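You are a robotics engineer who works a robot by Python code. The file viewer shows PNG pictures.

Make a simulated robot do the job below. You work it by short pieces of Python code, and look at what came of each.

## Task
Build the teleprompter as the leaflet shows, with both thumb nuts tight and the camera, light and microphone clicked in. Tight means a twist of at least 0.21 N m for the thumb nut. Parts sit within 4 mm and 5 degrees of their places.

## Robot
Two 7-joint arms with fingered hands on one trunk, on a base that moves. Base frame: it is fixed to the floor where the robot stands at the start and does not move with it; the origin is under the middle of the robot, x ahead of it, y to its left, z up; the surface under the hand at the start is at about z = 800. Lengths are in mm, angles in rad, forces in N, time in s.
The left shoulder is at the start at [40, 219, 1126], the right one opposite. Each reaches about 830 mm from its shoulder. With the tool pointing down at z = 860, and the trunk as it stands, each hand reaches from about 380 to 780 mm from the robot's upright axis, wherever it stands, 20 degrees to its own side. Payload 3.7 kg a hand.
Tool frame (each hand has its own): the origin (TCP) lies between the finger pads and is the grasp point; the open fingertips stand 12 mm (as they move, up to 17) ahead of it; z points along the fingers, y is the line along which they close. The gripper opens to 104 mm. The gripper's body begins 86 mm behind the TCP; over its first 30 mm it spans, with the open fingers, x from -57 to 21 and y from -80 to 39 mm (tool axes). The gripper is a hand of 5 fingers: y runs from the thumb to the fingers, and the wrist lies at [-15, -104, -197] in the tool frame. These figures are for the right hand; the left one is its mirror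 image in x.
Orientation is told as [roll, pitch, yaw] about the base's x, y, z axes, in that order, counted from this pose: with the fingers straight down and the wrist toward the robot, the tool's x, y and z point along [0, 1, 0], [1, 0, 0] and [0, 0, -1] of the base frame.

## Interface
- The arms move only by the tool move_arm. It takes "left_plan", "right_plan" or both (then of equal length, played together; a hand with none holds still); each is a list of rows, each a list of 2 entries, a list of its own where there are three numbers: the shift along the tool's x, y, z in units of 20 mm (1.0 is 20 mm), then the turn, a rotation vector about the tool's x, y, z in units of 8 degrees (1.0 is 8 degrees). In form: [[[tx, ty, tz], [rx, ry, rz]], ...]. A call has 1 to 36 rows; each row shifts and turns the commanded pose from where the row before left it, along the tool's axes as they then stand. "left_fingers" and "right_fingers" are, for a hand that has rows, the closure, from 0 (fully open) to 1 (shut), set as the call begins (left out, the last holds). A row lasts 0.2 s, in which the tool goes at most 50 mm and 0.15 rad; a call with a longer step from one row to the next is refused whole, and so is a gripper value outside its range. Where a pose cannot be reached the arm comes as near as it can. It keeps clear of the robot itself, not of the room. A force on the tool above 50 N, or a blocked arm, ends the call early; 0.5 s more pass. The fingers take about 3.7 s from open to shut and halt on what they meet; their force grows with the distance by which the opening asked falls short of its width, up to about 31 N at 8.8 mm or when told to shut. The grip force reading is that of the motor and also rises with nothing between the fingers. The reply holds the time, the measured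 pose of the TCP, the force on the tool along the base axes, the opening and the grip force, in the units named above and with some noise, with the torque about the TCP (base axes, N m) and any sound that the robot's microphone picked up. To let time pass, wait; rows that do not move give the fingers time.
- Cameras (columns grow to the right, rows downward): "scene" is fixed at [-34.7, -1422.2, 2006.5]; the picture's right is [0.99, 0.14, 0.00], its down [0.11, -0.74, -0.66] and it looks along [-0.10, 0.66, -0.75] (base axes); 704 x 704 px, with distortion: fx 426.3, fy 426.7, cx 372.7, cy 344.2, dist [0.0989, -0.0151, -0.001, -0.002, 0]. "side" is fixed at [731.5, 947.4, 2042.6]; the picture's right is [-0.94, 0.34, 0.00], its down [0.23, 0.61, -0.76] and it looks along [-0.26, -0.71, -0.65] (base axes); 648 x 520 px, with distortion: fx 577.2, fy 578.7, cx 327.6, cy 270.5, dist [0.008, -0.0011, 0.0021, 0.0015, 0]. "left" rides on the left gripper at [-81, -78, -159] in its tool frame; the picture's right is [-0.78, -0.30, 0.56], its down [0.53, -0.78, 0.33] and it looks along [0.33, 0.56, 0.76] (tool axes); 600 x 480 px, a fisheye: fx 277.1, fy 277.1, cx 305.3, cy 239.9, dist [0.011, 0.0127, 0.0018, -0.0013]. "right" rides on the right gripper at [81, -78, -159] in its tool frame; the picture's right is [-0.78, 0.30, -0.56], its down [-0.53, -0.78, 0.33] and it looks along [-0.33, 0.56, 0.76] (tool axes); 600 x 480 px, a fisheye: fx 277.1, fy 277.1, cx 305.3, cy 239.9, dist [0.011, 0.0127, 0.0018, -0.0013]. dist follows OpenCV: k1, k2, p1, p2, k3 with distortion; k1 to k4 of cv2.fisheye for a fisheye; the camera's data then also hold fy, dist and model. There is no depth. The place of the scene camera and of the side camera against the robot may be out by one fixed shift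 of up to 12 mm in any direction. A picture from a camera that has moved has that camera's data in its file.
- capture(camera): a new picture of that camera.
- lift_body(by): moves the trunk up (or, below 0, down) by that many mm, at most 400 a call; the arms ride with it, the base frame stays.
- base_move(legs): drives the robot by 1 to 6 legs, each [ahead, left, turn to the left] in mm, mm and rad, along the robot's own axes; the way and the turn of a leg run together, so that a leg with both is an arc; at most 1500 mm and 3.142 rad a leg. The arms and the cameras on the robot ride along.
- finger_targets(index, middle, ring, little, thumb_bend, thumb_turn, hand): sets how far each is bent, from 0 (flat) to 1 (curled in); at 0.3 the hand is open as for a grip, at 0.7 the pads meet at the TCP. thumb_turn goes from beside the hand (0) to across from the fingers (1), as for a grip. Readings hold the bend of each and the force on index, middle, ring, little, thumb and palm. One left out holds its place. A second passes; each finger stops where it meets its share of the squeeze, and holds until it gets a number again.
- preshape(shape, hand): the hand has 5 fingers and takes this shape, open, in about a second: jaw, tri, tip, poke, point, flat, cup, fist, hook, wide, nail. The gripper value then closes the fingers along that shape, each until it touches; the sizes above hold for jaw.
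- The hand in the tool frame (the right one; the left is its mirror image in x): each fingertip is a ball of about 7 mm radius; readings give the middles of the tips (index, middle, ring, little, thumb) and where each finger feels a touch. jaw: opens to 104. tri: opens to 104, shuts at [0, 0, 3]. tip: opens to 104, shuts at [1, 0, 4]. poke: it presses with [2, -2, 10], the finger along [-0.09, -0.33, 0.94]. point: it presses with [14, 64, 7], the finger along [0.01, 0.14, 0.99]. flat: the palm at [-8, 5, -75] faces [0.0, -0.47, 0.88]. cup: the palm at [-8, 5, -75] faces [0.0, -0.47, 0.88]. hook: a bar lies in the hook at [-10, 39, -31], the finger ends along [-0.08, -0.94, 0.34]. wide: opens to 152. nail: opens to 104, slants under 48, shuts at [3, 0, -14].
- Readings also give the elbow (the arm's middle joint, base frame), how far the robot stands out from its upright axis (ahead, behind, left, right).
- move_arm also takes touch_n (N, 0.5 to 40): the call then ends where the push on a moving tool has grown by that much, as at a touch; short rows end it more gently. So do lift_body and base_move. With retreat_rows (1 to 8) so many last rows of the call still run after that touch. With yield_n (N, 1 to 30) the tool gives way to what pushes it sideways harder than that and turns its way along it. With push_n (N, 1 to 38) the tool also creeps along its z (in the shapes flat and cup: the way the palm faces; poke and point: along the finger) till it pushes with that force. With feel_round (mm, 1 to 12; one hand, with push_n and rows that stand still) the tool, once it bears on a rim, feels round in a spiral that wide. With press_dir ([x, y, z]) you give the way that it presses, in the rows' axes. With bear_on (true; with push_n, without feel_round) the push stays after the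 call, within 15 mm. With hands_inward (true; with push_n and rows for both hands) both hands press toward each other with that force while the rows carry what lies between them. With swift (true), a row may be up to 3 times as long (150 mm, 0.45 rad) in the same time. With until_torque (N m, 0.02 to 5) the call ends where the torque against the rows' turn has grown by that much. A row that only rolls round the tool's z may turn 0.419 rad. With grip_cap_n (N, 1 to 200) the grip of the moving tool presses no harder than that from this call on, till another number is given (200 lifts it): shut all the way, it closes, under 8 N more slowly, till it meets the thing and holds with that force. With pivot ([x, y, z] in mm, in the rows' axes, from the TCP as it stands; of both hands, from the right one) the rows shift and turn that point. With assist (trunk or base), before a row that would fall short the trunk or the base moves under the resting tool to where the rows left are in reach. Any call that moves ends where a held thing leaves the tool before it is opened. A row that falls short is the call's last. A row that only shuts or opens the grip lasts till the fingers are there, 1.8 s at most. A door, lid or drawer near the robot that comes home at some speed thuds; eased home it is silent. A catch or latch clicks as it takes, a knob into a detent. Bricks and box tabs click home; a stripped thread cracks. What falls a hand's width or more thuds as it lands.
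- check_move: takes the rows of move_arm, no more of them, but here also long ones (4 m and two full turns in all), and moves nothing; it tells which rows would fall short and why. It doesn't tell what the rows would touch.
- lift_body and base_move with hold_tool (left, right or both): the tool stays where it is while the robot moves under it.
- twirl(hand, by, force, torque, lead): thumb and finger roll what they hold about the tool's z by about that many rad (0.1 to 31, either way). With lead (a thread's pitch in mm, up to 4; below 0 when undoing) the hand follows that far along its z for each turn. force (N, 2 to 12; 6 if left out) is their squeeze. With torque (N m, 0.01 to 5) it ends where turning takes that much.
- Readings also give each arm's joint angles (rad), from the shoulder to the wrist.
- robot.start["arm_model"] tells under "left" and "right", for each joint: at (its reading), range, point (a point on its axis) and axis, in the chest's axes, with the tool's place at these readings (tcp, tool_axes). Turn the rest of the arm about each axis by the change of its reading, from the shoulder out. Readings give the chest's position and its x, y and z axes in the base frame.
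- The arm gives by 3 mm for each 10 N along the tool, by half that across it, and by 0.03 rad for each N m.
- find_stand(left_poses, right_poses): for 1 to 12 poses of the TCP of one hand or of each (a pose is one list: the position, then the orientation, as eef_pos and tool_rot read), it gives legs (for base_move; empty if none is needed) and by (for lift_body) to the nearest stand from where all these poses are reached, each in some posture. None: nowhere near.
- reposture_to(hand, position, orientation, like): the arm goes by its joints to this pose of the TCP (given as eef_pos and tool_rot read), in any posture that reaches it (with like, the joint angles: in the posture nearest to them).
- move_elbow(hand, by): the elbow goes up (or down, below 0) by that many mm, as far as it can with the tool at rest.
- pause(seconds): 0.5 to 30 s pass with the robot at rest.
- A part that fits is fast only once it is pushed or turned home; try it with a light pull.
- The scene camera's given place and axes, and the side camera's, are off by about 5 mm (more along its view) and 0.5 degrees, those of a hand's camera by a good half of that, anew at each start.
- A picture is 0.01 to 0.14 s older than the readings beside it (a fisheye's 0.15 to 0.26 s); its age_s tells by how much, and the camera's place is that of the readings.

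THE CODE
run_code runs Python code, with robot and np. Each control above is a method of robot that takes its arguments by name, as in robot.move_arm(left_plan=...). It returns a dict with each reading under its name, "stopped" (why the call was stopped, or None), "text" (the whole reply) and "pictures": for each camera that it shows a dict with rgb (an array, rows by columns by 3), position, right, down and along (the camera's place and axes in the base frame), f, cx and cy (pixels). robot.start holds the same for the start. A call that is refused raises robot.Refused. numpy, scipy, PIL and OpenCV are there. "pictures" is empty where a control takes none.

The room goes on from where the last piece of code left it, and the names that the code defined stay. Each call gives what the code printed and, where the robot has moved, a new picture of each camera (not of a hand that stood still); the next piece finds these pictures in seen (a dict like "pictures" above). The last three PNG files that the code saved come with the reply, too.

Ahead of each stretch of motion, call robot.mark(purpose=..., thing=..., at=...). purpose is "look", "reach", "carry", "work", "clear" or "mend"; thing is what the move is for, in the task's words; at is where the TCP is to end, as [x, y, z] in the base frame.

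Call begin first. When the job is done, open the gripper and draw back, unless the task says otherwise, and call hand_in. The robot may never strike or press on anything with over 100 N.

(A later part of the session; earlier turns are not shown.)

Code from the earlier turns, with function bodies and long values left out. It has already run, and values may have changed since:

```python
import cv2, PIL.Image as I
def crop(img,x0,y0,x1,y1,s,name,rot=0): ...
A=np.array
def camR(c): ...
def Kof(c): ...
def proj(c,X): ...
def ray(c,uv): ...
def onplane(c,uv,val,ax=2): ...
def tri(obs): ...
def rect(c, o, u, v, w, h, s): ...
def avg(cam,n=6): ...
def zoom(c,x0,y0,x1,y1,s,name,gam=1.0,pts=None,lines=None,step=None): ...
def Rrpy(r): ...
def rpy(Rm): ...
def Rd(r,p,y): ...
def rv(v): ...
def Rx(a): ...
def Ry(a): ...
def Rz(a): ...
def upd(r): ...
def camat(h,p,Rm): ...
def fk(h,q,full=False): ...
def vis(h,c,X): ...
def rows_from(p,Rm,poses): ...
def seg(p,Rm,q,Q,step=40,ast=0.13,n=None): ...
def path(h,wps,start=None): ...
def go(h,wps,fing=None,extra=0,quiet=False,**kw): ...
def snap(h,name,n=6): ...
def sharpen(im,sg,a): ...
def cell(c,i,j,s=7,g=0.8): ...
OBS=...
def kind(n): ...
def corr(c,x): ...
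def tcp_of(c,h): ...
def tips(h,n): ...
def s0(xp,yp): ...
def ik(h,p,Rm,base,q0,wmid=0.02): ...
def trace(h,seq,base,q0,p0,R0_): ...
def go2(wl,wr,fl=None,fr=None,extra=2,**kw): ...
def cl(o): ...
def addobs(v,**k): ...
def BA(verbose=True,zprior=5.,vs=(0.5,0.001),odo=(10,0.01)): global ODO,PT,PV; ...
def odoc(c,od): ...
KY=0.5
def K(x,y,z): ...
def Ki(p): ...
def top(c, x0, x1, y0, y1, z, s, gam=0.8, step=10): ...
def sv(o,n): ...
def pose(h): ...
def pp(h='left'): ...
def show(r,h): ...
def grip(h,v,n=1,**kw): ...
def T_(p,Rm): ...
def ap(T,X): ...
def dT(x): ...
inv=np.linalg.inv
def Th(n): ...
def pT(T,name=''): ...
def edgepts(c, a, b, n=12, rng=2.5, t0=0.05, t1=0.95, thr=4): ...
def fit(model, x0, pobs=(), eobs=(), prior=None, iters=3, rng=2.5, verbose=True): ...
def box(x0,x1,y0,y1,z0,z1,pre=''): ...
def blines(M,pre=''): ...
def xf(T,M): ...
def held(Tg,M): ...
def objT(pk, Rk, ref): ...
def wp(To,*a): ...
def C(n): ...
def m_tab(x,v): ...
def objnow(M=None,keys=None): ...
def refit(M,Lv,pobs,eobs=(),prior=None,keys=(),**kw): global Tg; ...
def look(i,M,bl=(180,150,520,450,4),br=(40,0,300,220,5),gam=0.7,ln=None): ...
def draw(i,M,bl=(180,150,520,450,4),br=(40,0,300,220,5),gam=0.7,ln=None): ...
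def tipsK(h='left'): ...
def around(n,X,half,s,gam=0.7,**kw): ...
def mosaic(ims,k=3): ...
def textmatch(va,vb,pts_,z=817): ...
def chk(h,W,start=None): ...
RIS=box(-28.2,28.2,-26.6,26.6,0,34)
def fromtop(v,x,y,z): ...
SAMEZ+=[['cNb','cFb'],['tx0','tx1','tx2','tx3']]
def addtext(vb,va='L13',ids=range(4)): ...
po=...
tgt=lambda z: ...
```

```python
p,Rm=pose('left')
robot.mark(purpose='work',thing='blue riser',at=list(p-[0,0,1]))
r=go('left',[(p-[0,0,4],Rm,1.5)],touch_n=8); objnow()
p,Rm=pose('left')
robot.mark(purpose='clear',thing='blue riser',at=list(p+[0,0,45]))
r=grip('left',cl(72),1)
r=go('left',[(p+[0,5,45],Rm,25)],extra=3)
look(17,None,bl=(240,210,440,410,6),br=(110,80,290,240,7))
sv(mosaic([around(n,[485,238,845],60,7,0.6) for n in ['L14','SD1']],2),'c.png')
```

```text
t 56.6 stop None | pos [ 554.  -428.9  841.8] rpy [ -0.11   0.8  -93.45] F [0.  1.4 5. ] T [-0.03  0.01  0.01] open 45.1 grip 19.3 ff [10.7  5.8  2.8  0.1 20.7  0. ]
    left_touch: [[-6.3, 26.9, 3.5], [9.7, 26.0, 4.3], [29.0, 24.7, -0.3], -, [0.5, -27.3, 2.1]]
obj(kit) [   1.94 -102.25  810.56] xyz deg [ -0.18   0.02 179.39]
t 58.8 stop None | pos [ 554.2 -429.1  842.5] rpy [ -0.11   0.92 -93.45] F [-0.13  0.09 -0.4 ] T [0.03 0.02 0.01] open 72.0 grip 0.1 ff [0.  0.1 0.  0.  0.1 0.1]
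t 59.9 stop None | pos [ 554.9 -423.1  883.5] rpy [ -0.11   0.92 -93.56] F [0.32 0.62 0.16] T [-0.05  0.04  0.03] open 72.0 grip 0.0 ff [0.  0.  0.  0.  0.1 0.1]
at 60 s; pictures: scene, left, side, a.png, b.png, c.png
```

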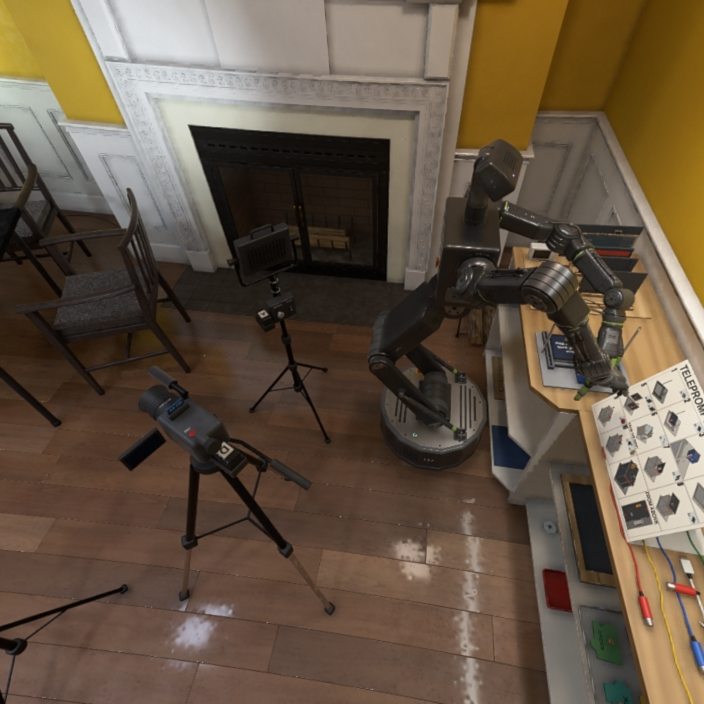

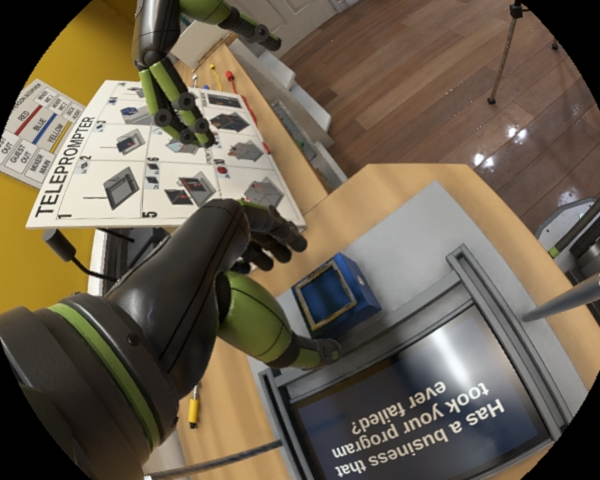

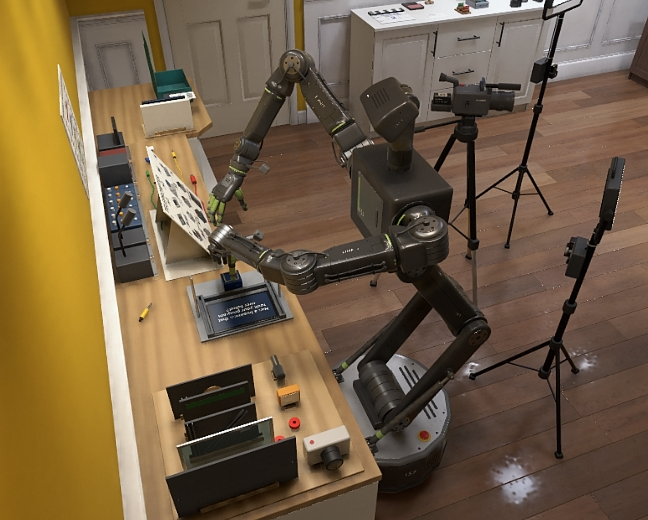

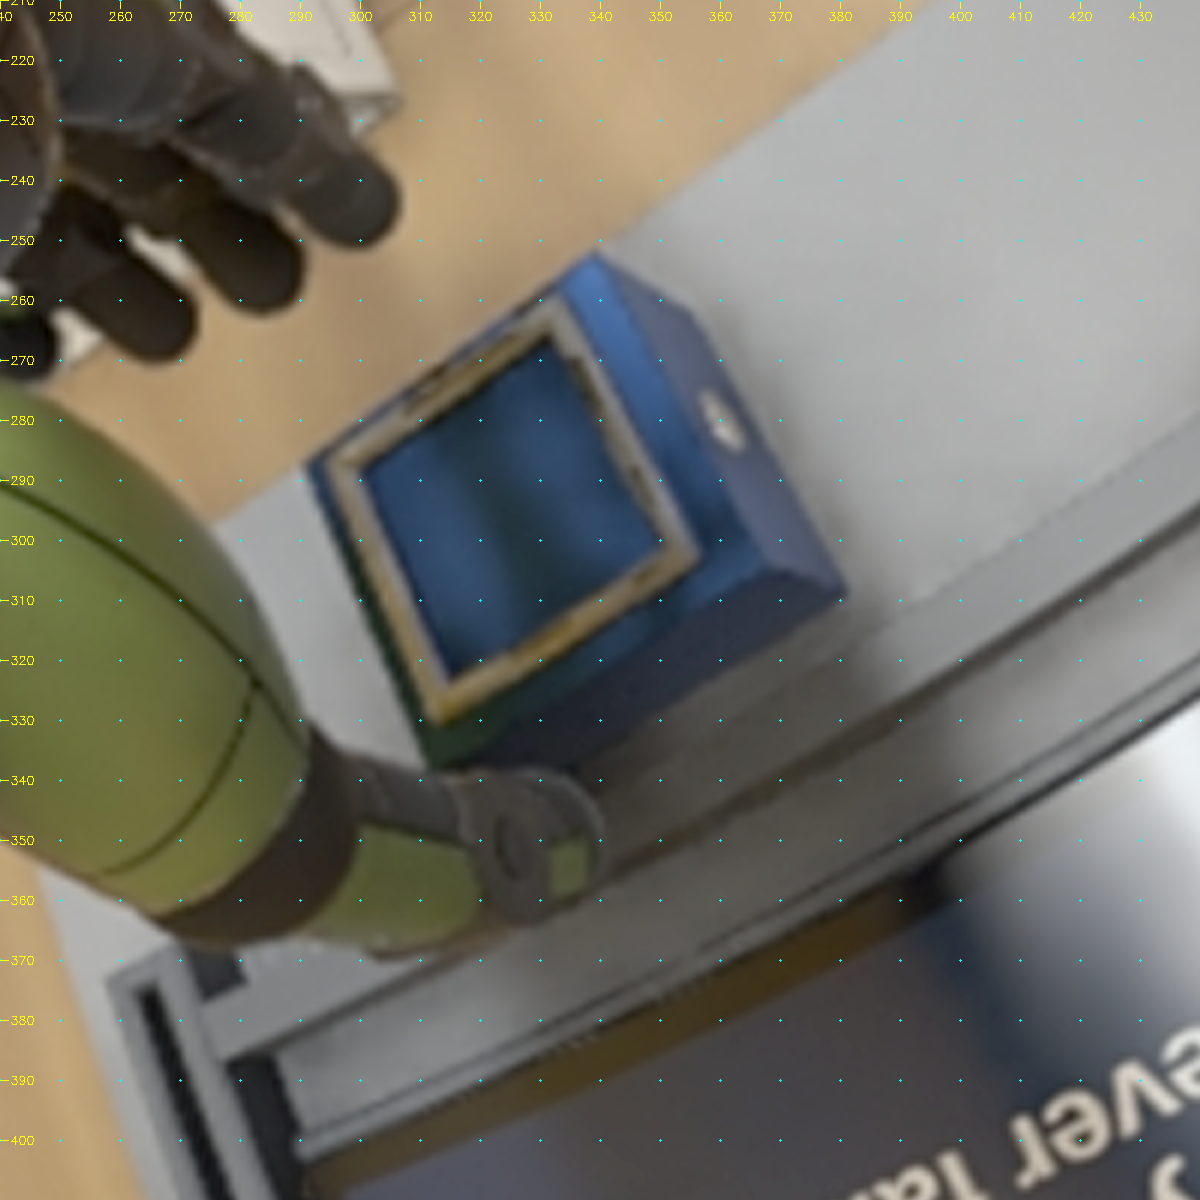

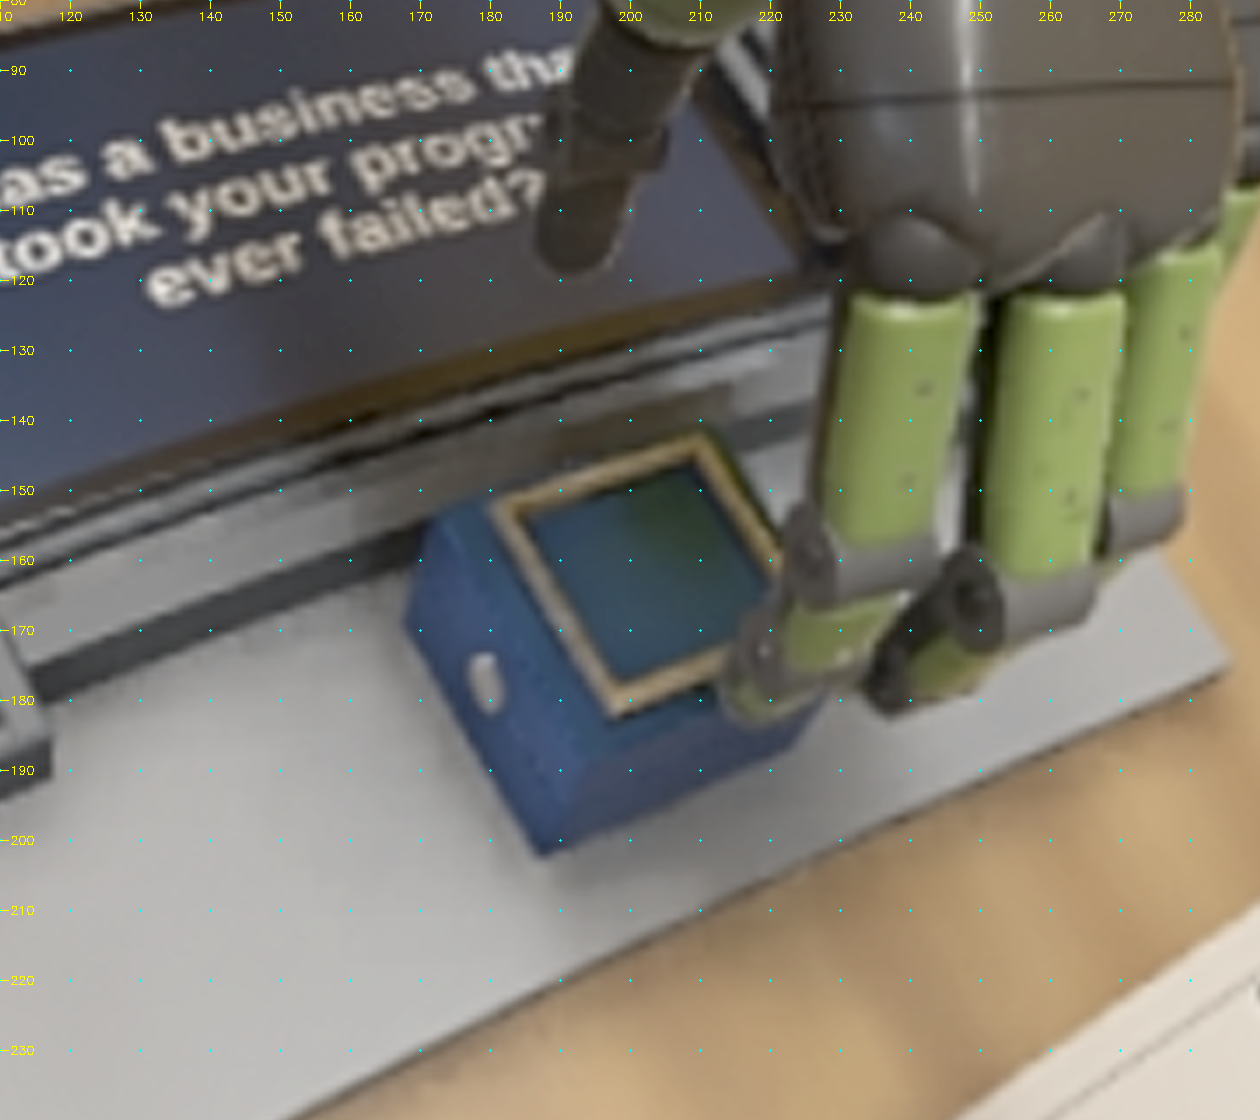

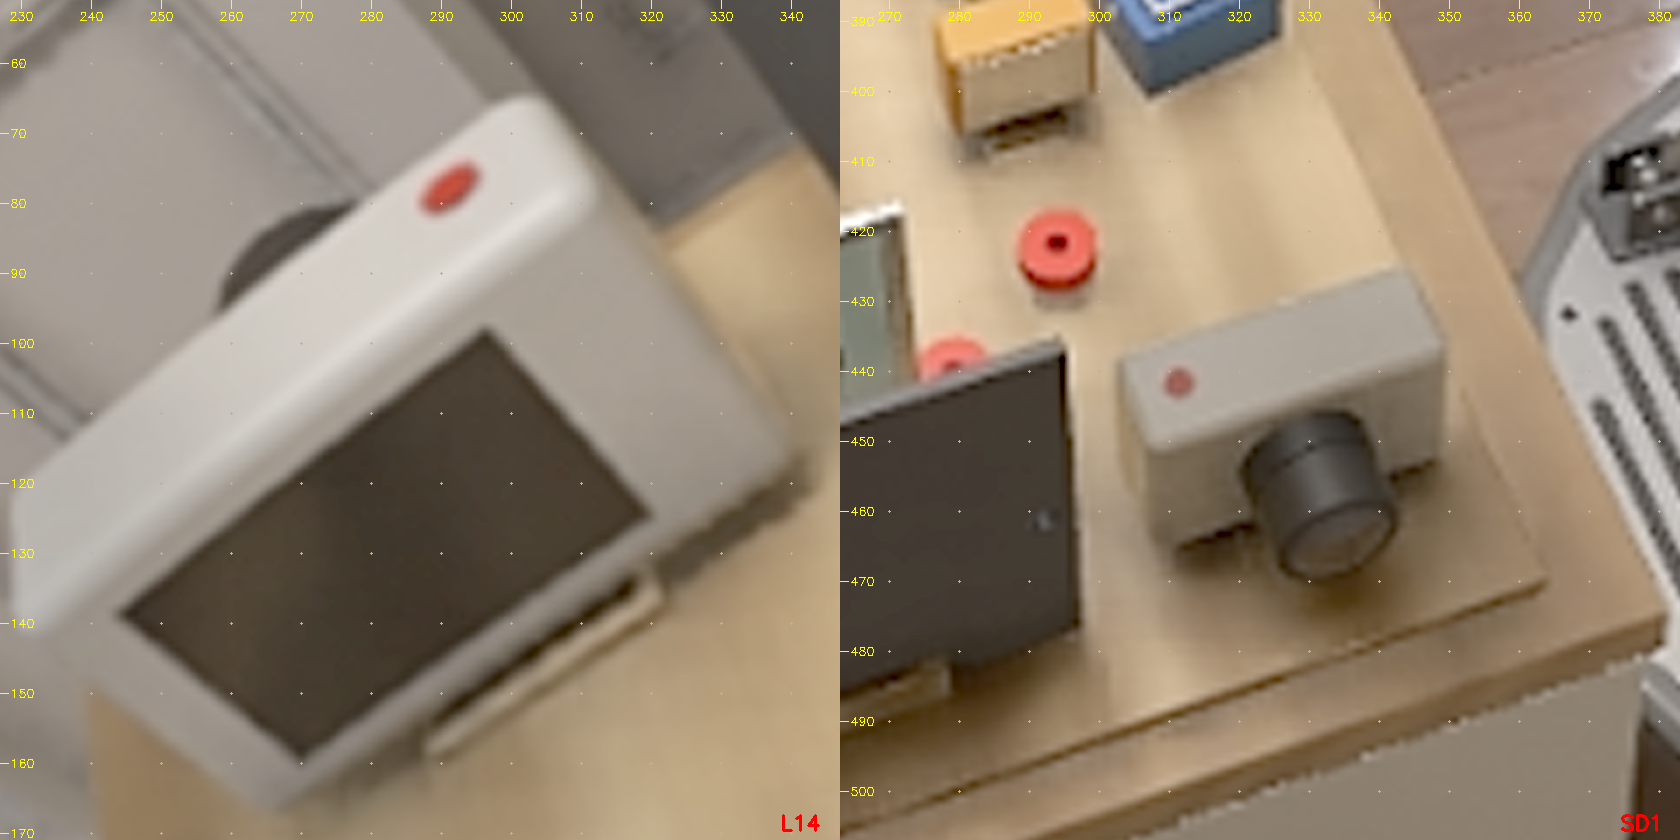

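```python
addobs('L14',sc1=(296.5,97.5),sc2=(320.6,124.7),sc3=(270,160.6),sc4=(243.2,138.6),button=(291.2,77.8),nut1=(395,116),nut2=(364,168))
del OBS['nut1']['L14'],OBS['nut2']['L14']
addobs('L17',ka=(353.3,302),kb=(332.3,262.5),kc=(297.3,288.3),kd=(314,327.5),cFb=(257.7,373.3)); addobs('R4',ka=(182,152.7),kb=(198,180),kd=(210,143.8)); addtext('L17',ids=[0,2,3])
SAMEZ+=[['ka','kb','kd']]; del OBS['kc']
BA(['ka','kb','kd','sc1','sc2','sc3','sc4','button'],odo=(0.01,1e-5),vs=(0.7,0.0015))
for n in ['ka','kb','kd']: print(n,Ki(PT[n]))
print(Ki(onplane(C('L17'),(297.3,288.3),PT['ka'][2])))
def plane(c,ax,val,u0,u1,v0,v1,s,gam=0.7,step=10):
    # world-aligned plane picture. ax=2: u=x,v=y ; ax=1: u=x,v=z ; ax=0: u=y,v=z
    iu,iv={2:(0,1),1:(0,2),0:(1,2)}[ax]; o=np.zeros(3); o[ax]=val; o[iu]=u0; o[iv]=v1
    im=rect(c,o,np.eye(3)[iu],-np.eye(3)[iv],u1-u0,v1-v0,s); o=(255*(im/255.)**gam).astype(np.uint8)
    for x in range(int(np.ceil(u0/step)*step),int(u1),step):
        if (x//step)%2==0 or s*step>45: cv2.putText(o,str(x),(int((x-u0)*s)-12,12),0,0.4,(255,255,0),1)
        for y in range(int(np.ceil(v0/step)*step),int(v1),step): cv2.circle(o,(int((x-u0)*s),int((v1-y)*s)),1,(255,0,255),-1)
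    for y in range(int(np.ceil(v0/step)*step),int(v1),step): cv2.putText(o,str(y),(2,int((v1-y)*s)+4),0,0.4,(255,255,0),1)
    return o
sv(mosaic([plane(C('L14'),1,215,415,545,795,895,6),plane(C('L13'),1,215,415,545,795,895,6),plane(C('L0'),2,879,415,545,195,295,6),plane(C('SD1'),2,879,415,545,195,295,6),plane(C('SD1'),1,253,415,545,795,895,6),plane(C('L2'),1,215,415,545,795,895,6)],2),'a.png')
```

```text
0 0.95 1.0 -1.2 | 2 0.97 1.0 -1.2 | 3 0.99 1.2 -1.2 | cost 254.57029989456373 odo [-0. -0.] 5.0786838759831234e-06
L [ 2.6  -2.74 -7.29] [-0.01  0.04  0.03] sd [0.5  0.38 0.65] [0.06 0.06 0.06]
R [-0.2  2.3 -3.5] [ 0.22  0.07 -0.11] sd [0.62 0.68 0.77] [0.09 0.09 0.09]
SD [-1.89  0.48 -5.87] [-0.01 -0.14 -0.19] sd [2.62 2.92 2.6 ] [0.1  0.09 0.1 ]
SC [11.25 -4.28 -6.29] [-0.32 -0.4   0.33] sd [3.4  3.47 3.36] [0.11 0.12 0.1 ]
L0 [-0.52 -0.11  0.11] [-0.02  0.    0.02]
L1 [ 0.38 -0.08  0.17] [-0.03 -0.04  0.05]
L10 [0.43 1.05 0.44] [-0.06  0.03  0.04]
L11 [0.49 0.25 1.08] [ 0.04  0.02 -0.05]
L12 [0.02 0.88 0.15] [0.04 0.05 0.03]
L13 [ 0.16 -1.56 -0.07] [-0.02  0.02 -0.11]
L14 [0.08 0.49 0.1 ] [ 0.06  0.01 -0.08]
L15 [-0.35 -0.46 -1.12] [ 0.    0.01 -0.05]
L17 [-0.28  0.59  0.17] [0.03 0.03 0.02]
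L2 [ 0.57  0.44 -0.74] [0.01 0.01 0.01]
L3 [ 0.82 -0.92 -0.05] [-0.08 -0.09  0.01]
L4 [-0.82 -0.22  0.28] [-0.01 -0.02  0.03]
L7 [-0.1  -0.25 -0.91] [-0.   -0.    0.01]
L9 [-0.63  0.01 -0.02] [ 0.01  0.02 -0.01]
R0 [-0.47 -0.13  0.42] [-0.08  0.04  0.1 ]
R1 [ 2.06 -1.85  0.72] [-0.06  0.26  0.03]
R2 [-1.43  5.36  0.92] [0.15 0.23 0.45]
R3 [ 0.85  0.49 -0.09] [ 0.1  -0.06 -0.01]
R4 [-0.35 -0.59 -0.16] [ 0.01 -0.04 -0.01]
button [513.4  234.09 878.29] {'L0': 0.2, 'R0': 0.2, 'SD0': 0.2, 'SC0': 0.0, 'L2': 0.2, 'L14': 0.1}
sc1 [507.07 214.34 866.59] {'L0': 0.2, 'L2': 0.3, 'L7': 0.3, 'L13': 0.1, 'R0': 0.2, 'L14': 0.4}
sc2 [507.33 214.31 823.41] {'L0': 0.5, 'L2': 0.3, 'L7': 0.4, 'L13': 0.2, 'R0': 0.1, 'L11': 0.1, 'L14': 0.5}
sc3 [437.78 213.74 823.15] {'L0': 0.6, 'L2': 0.4, 'L7': 0.6, 'L13': 0.2, 'R0': 0.6, 'L11': 0.1, 'L14': 0.7}
sc4 [438.67 213.36 866.59] {'L0': 0.2, 'L2': 0.1, 'L7': 0.6, 'L13': 0.6, 'L11': 0.2, 'L14': 1.0}
ka [ 536.59 -408.75  850.27] {'L17': 0.2, 'R4': 0.3}
kb [ 537.27 -448.85  850.14] {'L17': 0.1, 'R4': 0.1}
kd [ 577.17 -407.99  850.15] {'L17': 0.1, 'R4': 0.2}
ka [-18.33 -82.59 850.27]
kb [ -18.   -122.7   850.14]
kd [ 22.25 -82.19 850.15]
[  22.2  -121.93  850.27]
at 60 s; pictures: a.png
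```

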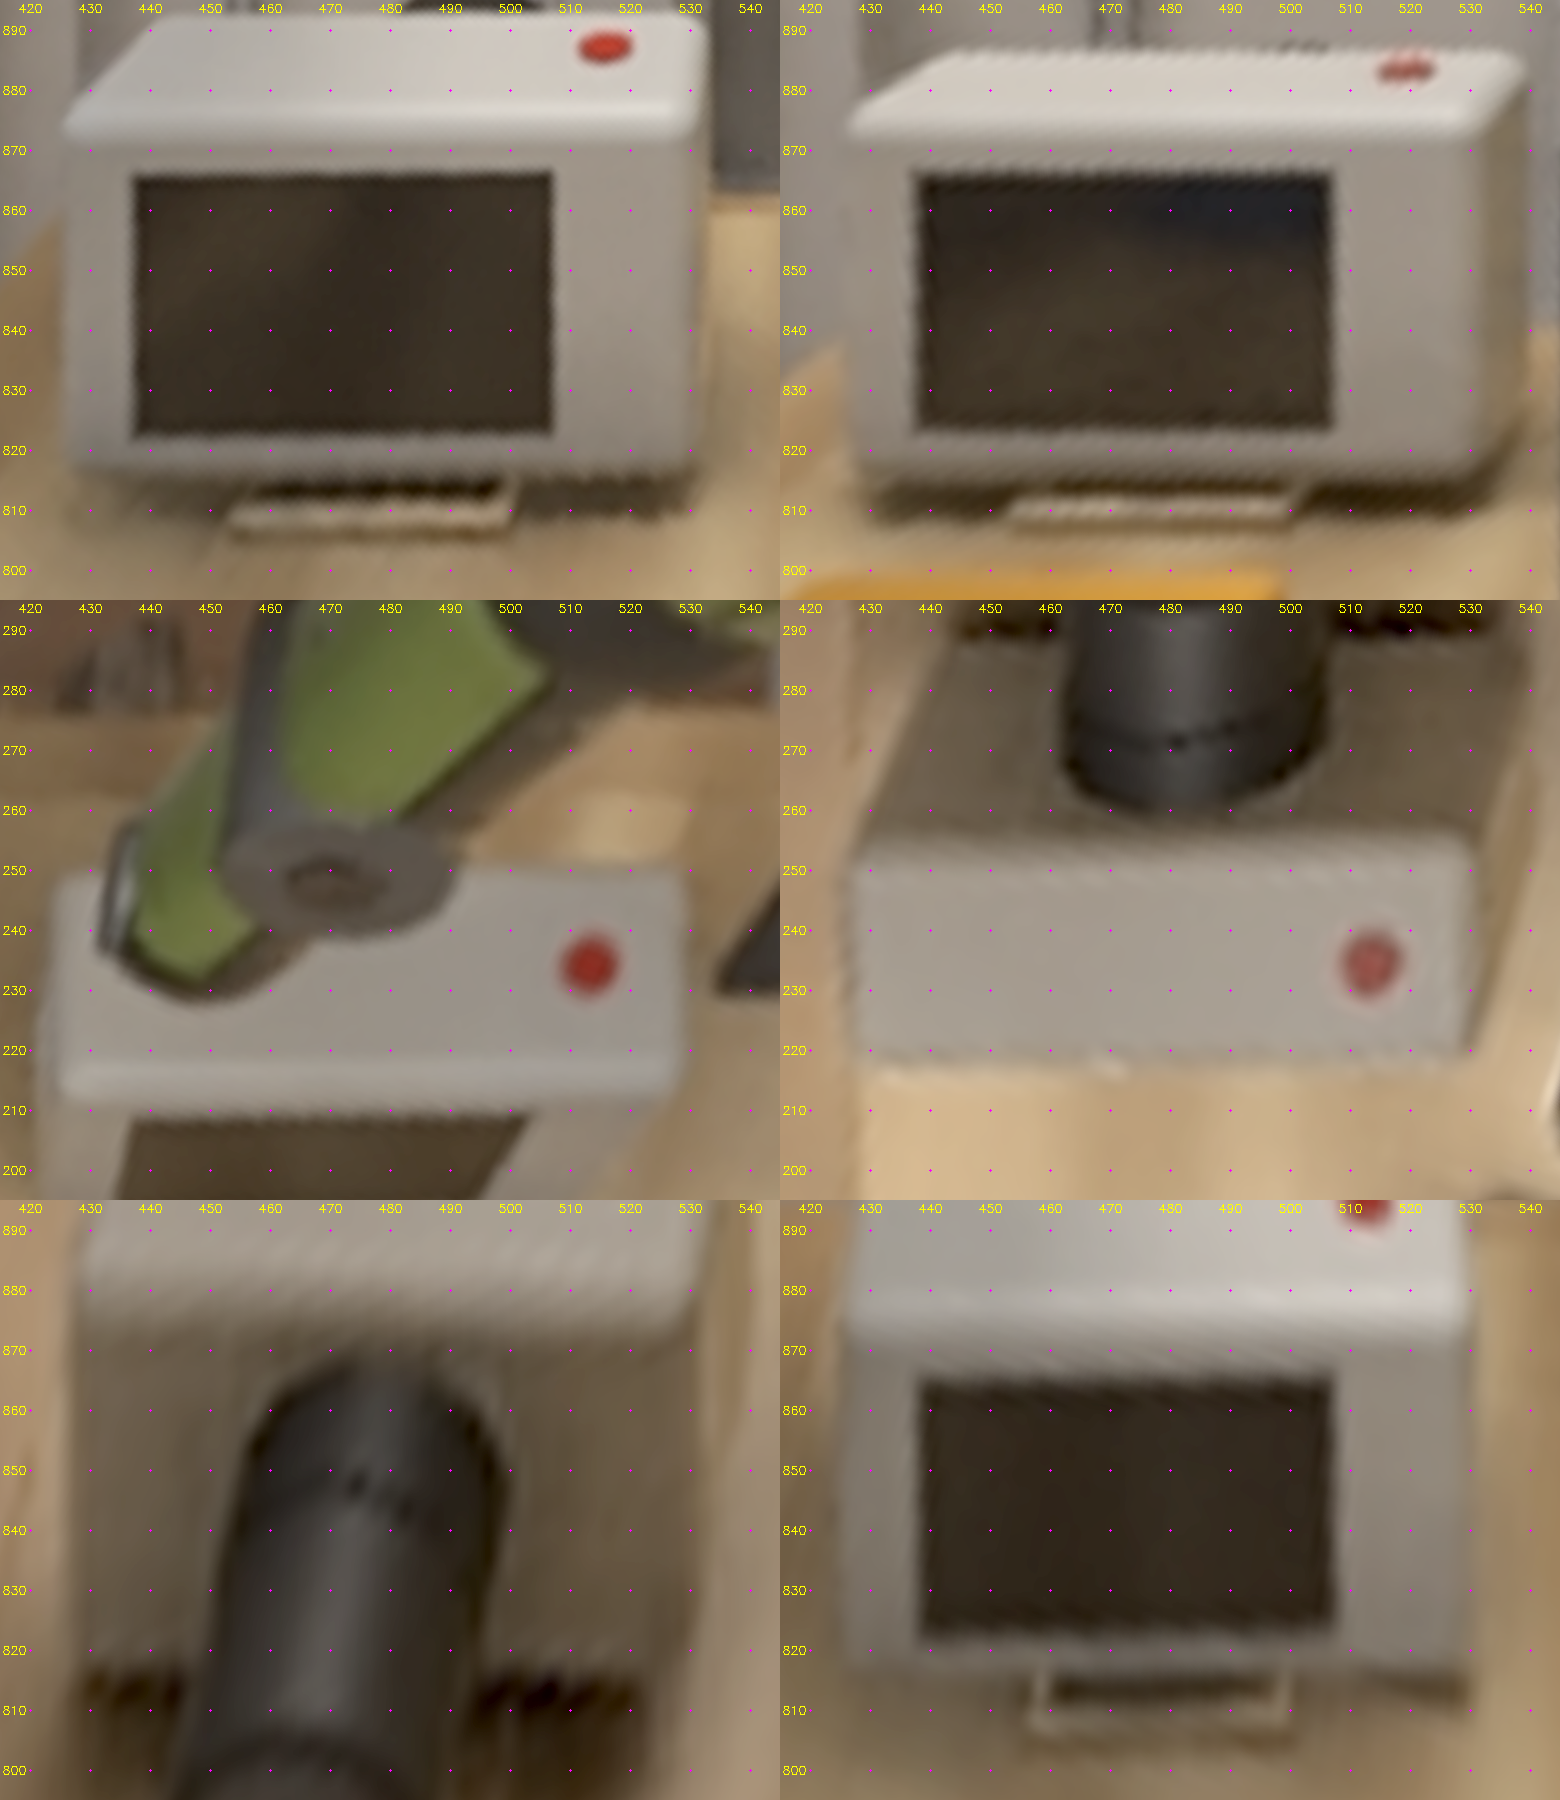

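```python
lf=onplane(C('SD1'),(333.7,463.5),846.5); print('lens front',lf)
Tc0=T_([478,234,808],Rz(0.5))
yc=(215+lf[1])/2; Q=Rd(0,0,-91.5); pg=A([475.5,yc,859])
p,Rm=pose('left')
W=[(p+[-5,70,32],Rm),(pg+[0,0,58],Q,45),(pg,Q,20)]
robot.mark(purpose='reach',thing='camera',at=list(pg))
r=go('left',W[:2],fing=cl(100),extra=2); pp(); snap('left','L18')
CAM=box(-52.5,52.5,-18.5,18.5,7,69.5); CAM.update(box(-18,18,-18,18,0,7,'f'))
for k in ['sc1','sc2','sc3','sc4','button']: CAM[k]=ap(inv(Tc0),PT[k])
CAM['lens']=A([0,lf[1]-234,38.5])
zoom(C('L18'),240,190,440,390,6,'a.png',0.6,pts=A(list(xf(Tc0,CAM).values())));
```

```text
lens front [477.47 285.33 846.5 ]
t 64.6 stop None | pos [471.6 254.1 911.3] rpy [  0.17  -0.23 -91.16] F [-0.03  0.33 -0.17] T [0.   0.01 0.02] open 93.7 grip 0.1 ff [0.  0.1 0.1 0.1 0.  0. ]
left cam-pose [472.67 253.27 913.44] [  0.21  -0.25 -91.24] kit [-76.47 579.96 913.44] q [ 1.27  1.37 -1.45  1.26  2.21 -1.5  -1.8 ]
at 66 s; pictures: scene, left, side, a.png
```

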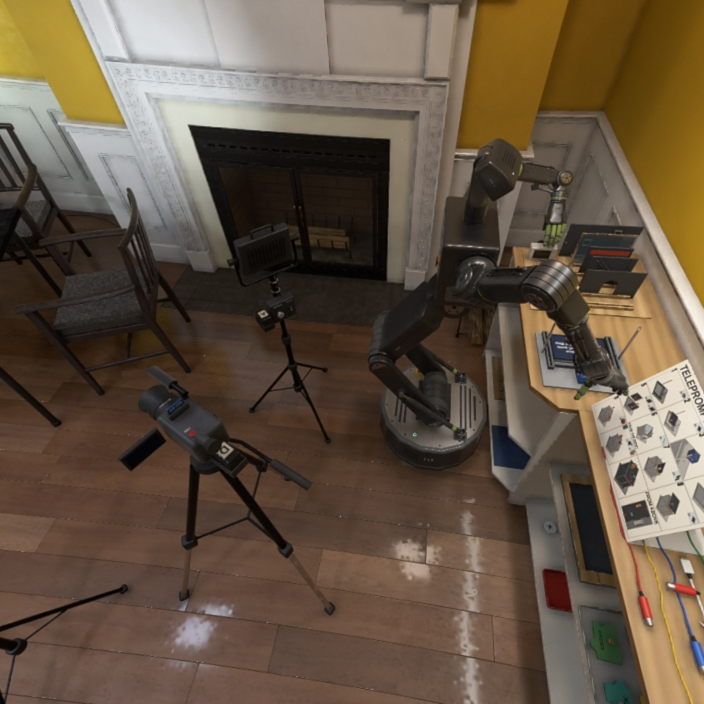

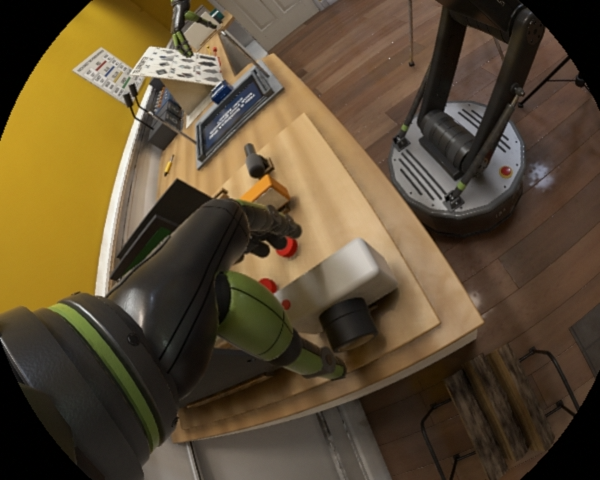

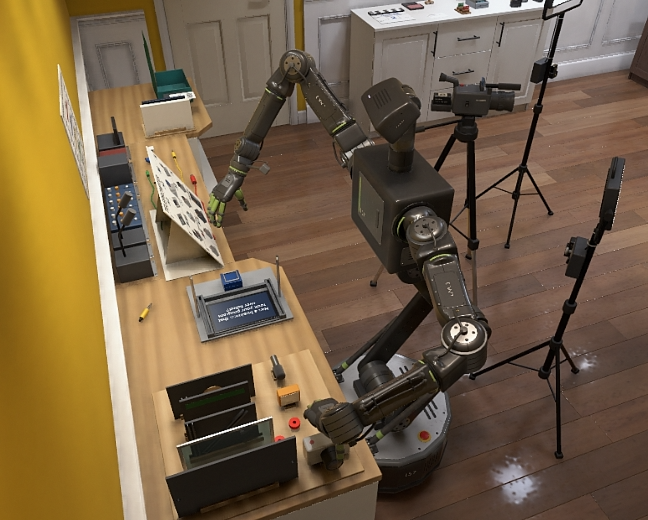

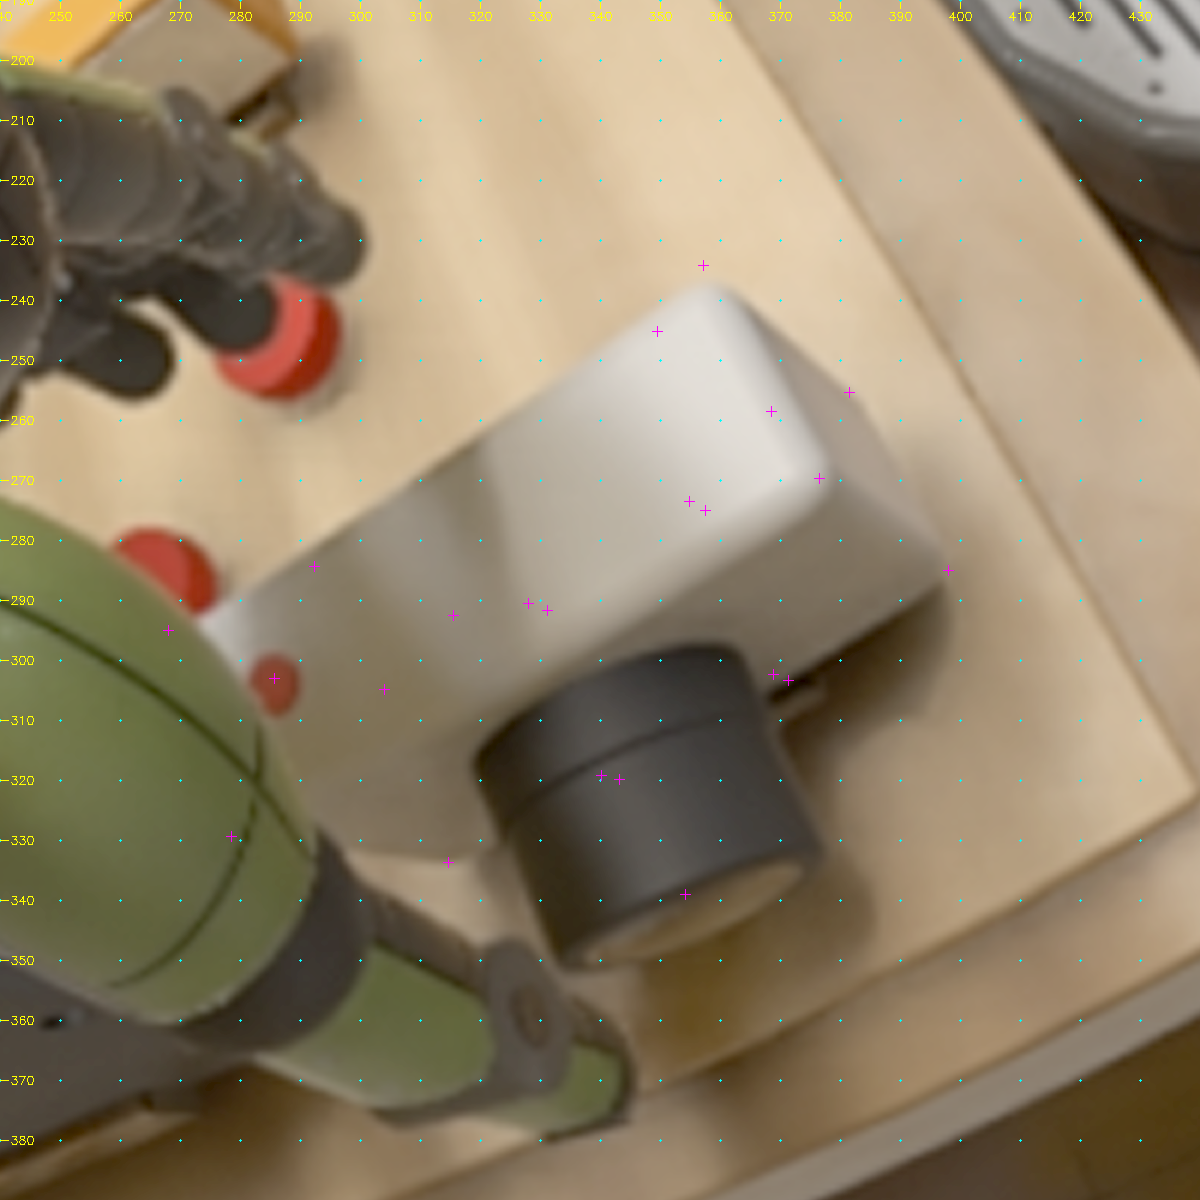

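```python
pg=A([475.5,251.5,859])
r=go('left',[(pg,Q,20)],fing=cl(88),extra=2); pp()
r=grip('left',1.0,2,grip_cap_n=200); print(r['left_fingertips']); p,Rm=pp()
Tg=inv(T_(p,Rm))@Tc0; snap('left','L19')
SOCK=A([2.0,-102.3,844.5])
robot.mark(purpose='carry',thing='camera',at=list(wp(objT(SOCK,Rz(0.4),[0,0,0]))[0]))
r=go('left',[(p+[0,0,14],Rm,7),(p+[0,-10,75],Rm,30)],extra=1); print(r['left_fingertips'])
snap('left','L20')
a=zoom(C('L19'),240,190,420,380,5,None,0.6); b=zoom(C('L20'),240,190,420,380,5,None,0.6); sv(np.hstack([a,b]),'a.png')
```

```text
t 69.1 stop None | pos [477.1 248.1 855.9] rpy [ -0.06   0.11 -91.73] F [-0.06  0.11  0.06] T [ 0.   -0.01  0.01] open 87.6 grip 0.1 ff [0.  0.  0.1 0.  0.  0. ]
left cam-pose [476.03 250.05 858.13] [ -0.11   0.15 -91.79] kit [-73.14 576.71 858.13] q [ 1.23  1.31 -1.57  1.19  2.26 -1.39 -1.9 ]
t 70.9 stop None | pos [475.6 249.6 856.5] rpy [ -0.11   0.23 -91.79] F [-0.05  0.01  0.34] T [0.05 0.   0.  ] open 64.9 grip 31.0 ff [16.2  9.2  4.   0.  30.5  0. ]
    left_touch: [[-6.0, 36.8, 4.5], [10.7, 35.4, 3.3], [27.1, 33.0, 0.4], -, [-0.8, -39.2, 2.8]]
[[-6.5, 40.3, 4.1], [11.3, 38.9, 4.3], [27.4, 38.1, 0.1], [41.7, 39.7, -11.8], [-2.2, -42.8, 3.1]]
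left cam-pose [476.12 250.62 858.24] [ -0.13   0.28 -91.84] kit [-73.05 577.28 858.24] q [ 1.23  1.31 -1.57  1.19  2.25 -1.39 -1.9 ]
t 72.5 stop None | pos [474.8 239.3 932.5] rpy [ -0.11   0.11 -91.73] F [-0.5 -0.3 -3. ] T [0.02 0.05 0.01] open 64.8 grip 31.0 ff [16.1  9.6  4.4  0.1 30.2  0. ]
    left_touch: [[-5.7, 35.7, 3.5], [11.4, 35.0, 3.4], [27.6, 32.9, -0.1], -, [0.3, -39.4, 2.6]]
[[-6.5, 40.3, 4.1], [11.3, 38.9, 4.3], [27.4, 38.1, 0.1], [41.9, 40.7, -12.3], [-0.4, -43.2, 2.9]]
at 73 s; pictures: scene, left, side, a.png
```

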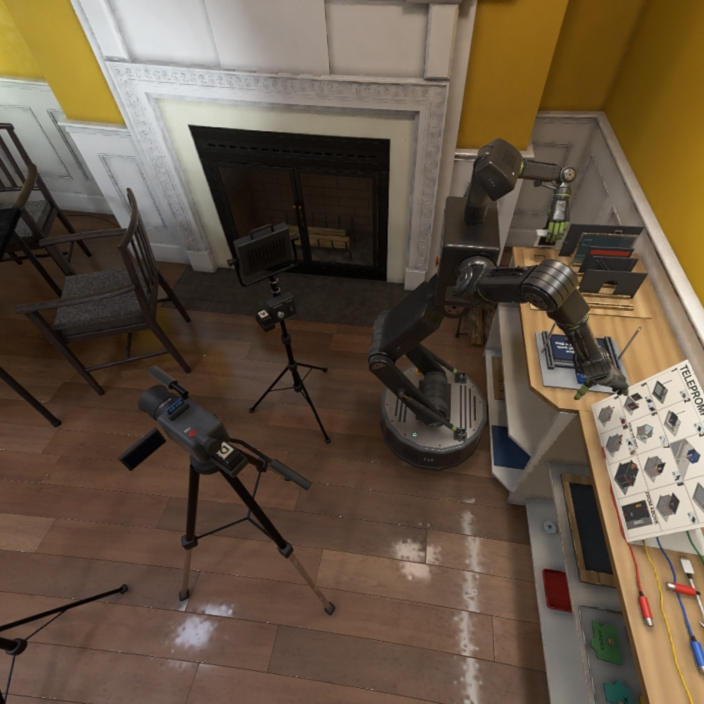

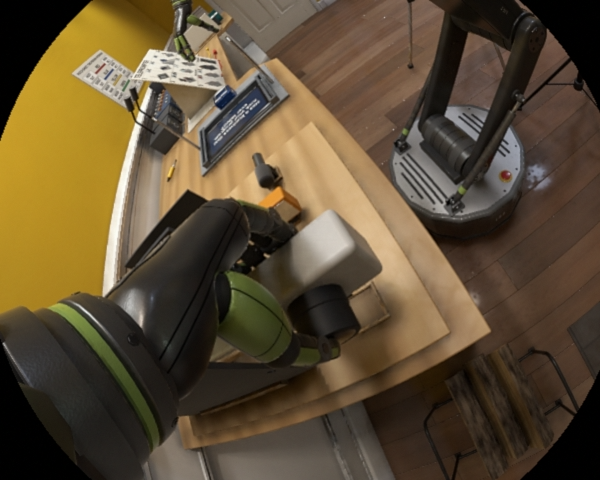

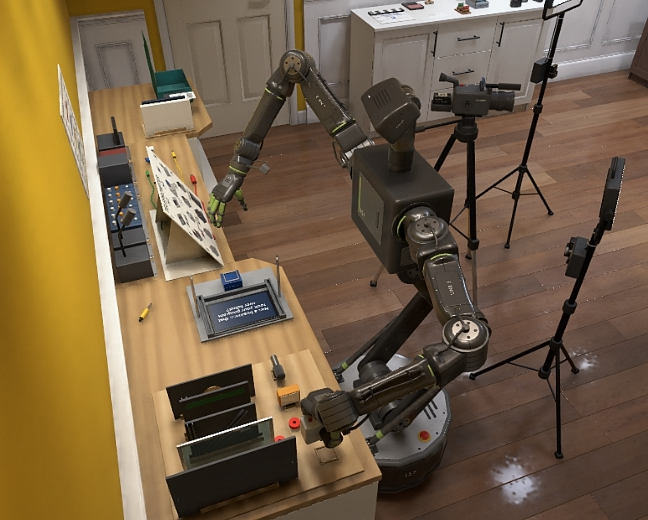

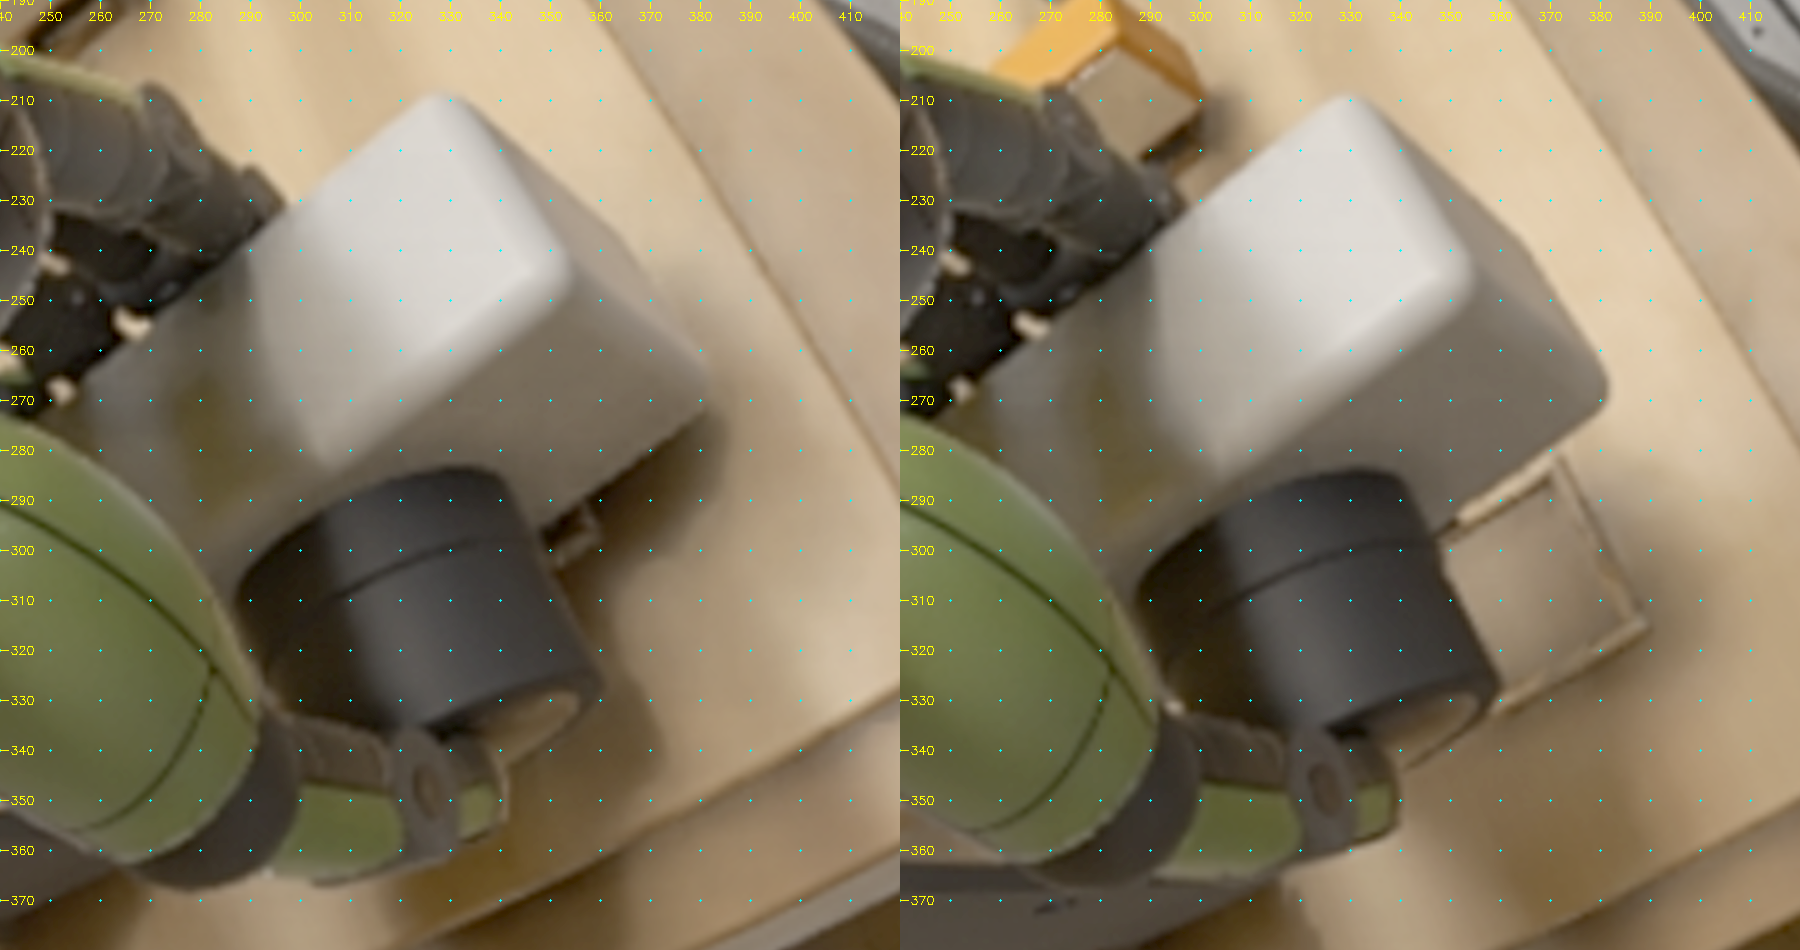

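```python
tgt=lambda z,dx=0,dy=0: objT([SOCK[0]+dx,SOCK[1]+dy,z],Rz(0.4),[0,0,0])
r=go('left',[wp(tgt(885,-5,50),45),wp(tgt(872,0,8),25),wp(tgt(858),10)],extra=3); objnow()
look(21,CAM,bl=(240,190,440,390,6),br=(130,70,290,230,8),gam=0.6)
sv(mosaic([plane(C('L20'),2,811,440,520,195,275,8),plane(avg('side')|{k:C('SD1')[k] for k in ('position','right','down','along')},2,811,440,520,195,275,8)],2),'c.png')
```

```text
t 77.4 stop None | pos [ 554.9 -411.5  908.7] rpy [  0.06   0.23 -91.1 ] F [ 0.26 -0.1  -3.19] T [0.02 0.04 0.01] open 64.8 grip 30.8 ff [15.5 10.2  4.4  0.3 30.5  0.1]
    left_touch: [[-6.8, 36.5, 4.5], [10.3, 35.0, 4.1], [28.2, 33.5, 0.2], -, [0.7, -39.1, 1.8]]
obj(kit) [   3.6  -102.5   859.74] xyz deg [-0.05 -0.25  0.58]
at 77 s; pictures: scene, left, side, a.png, b.png, c.png
```

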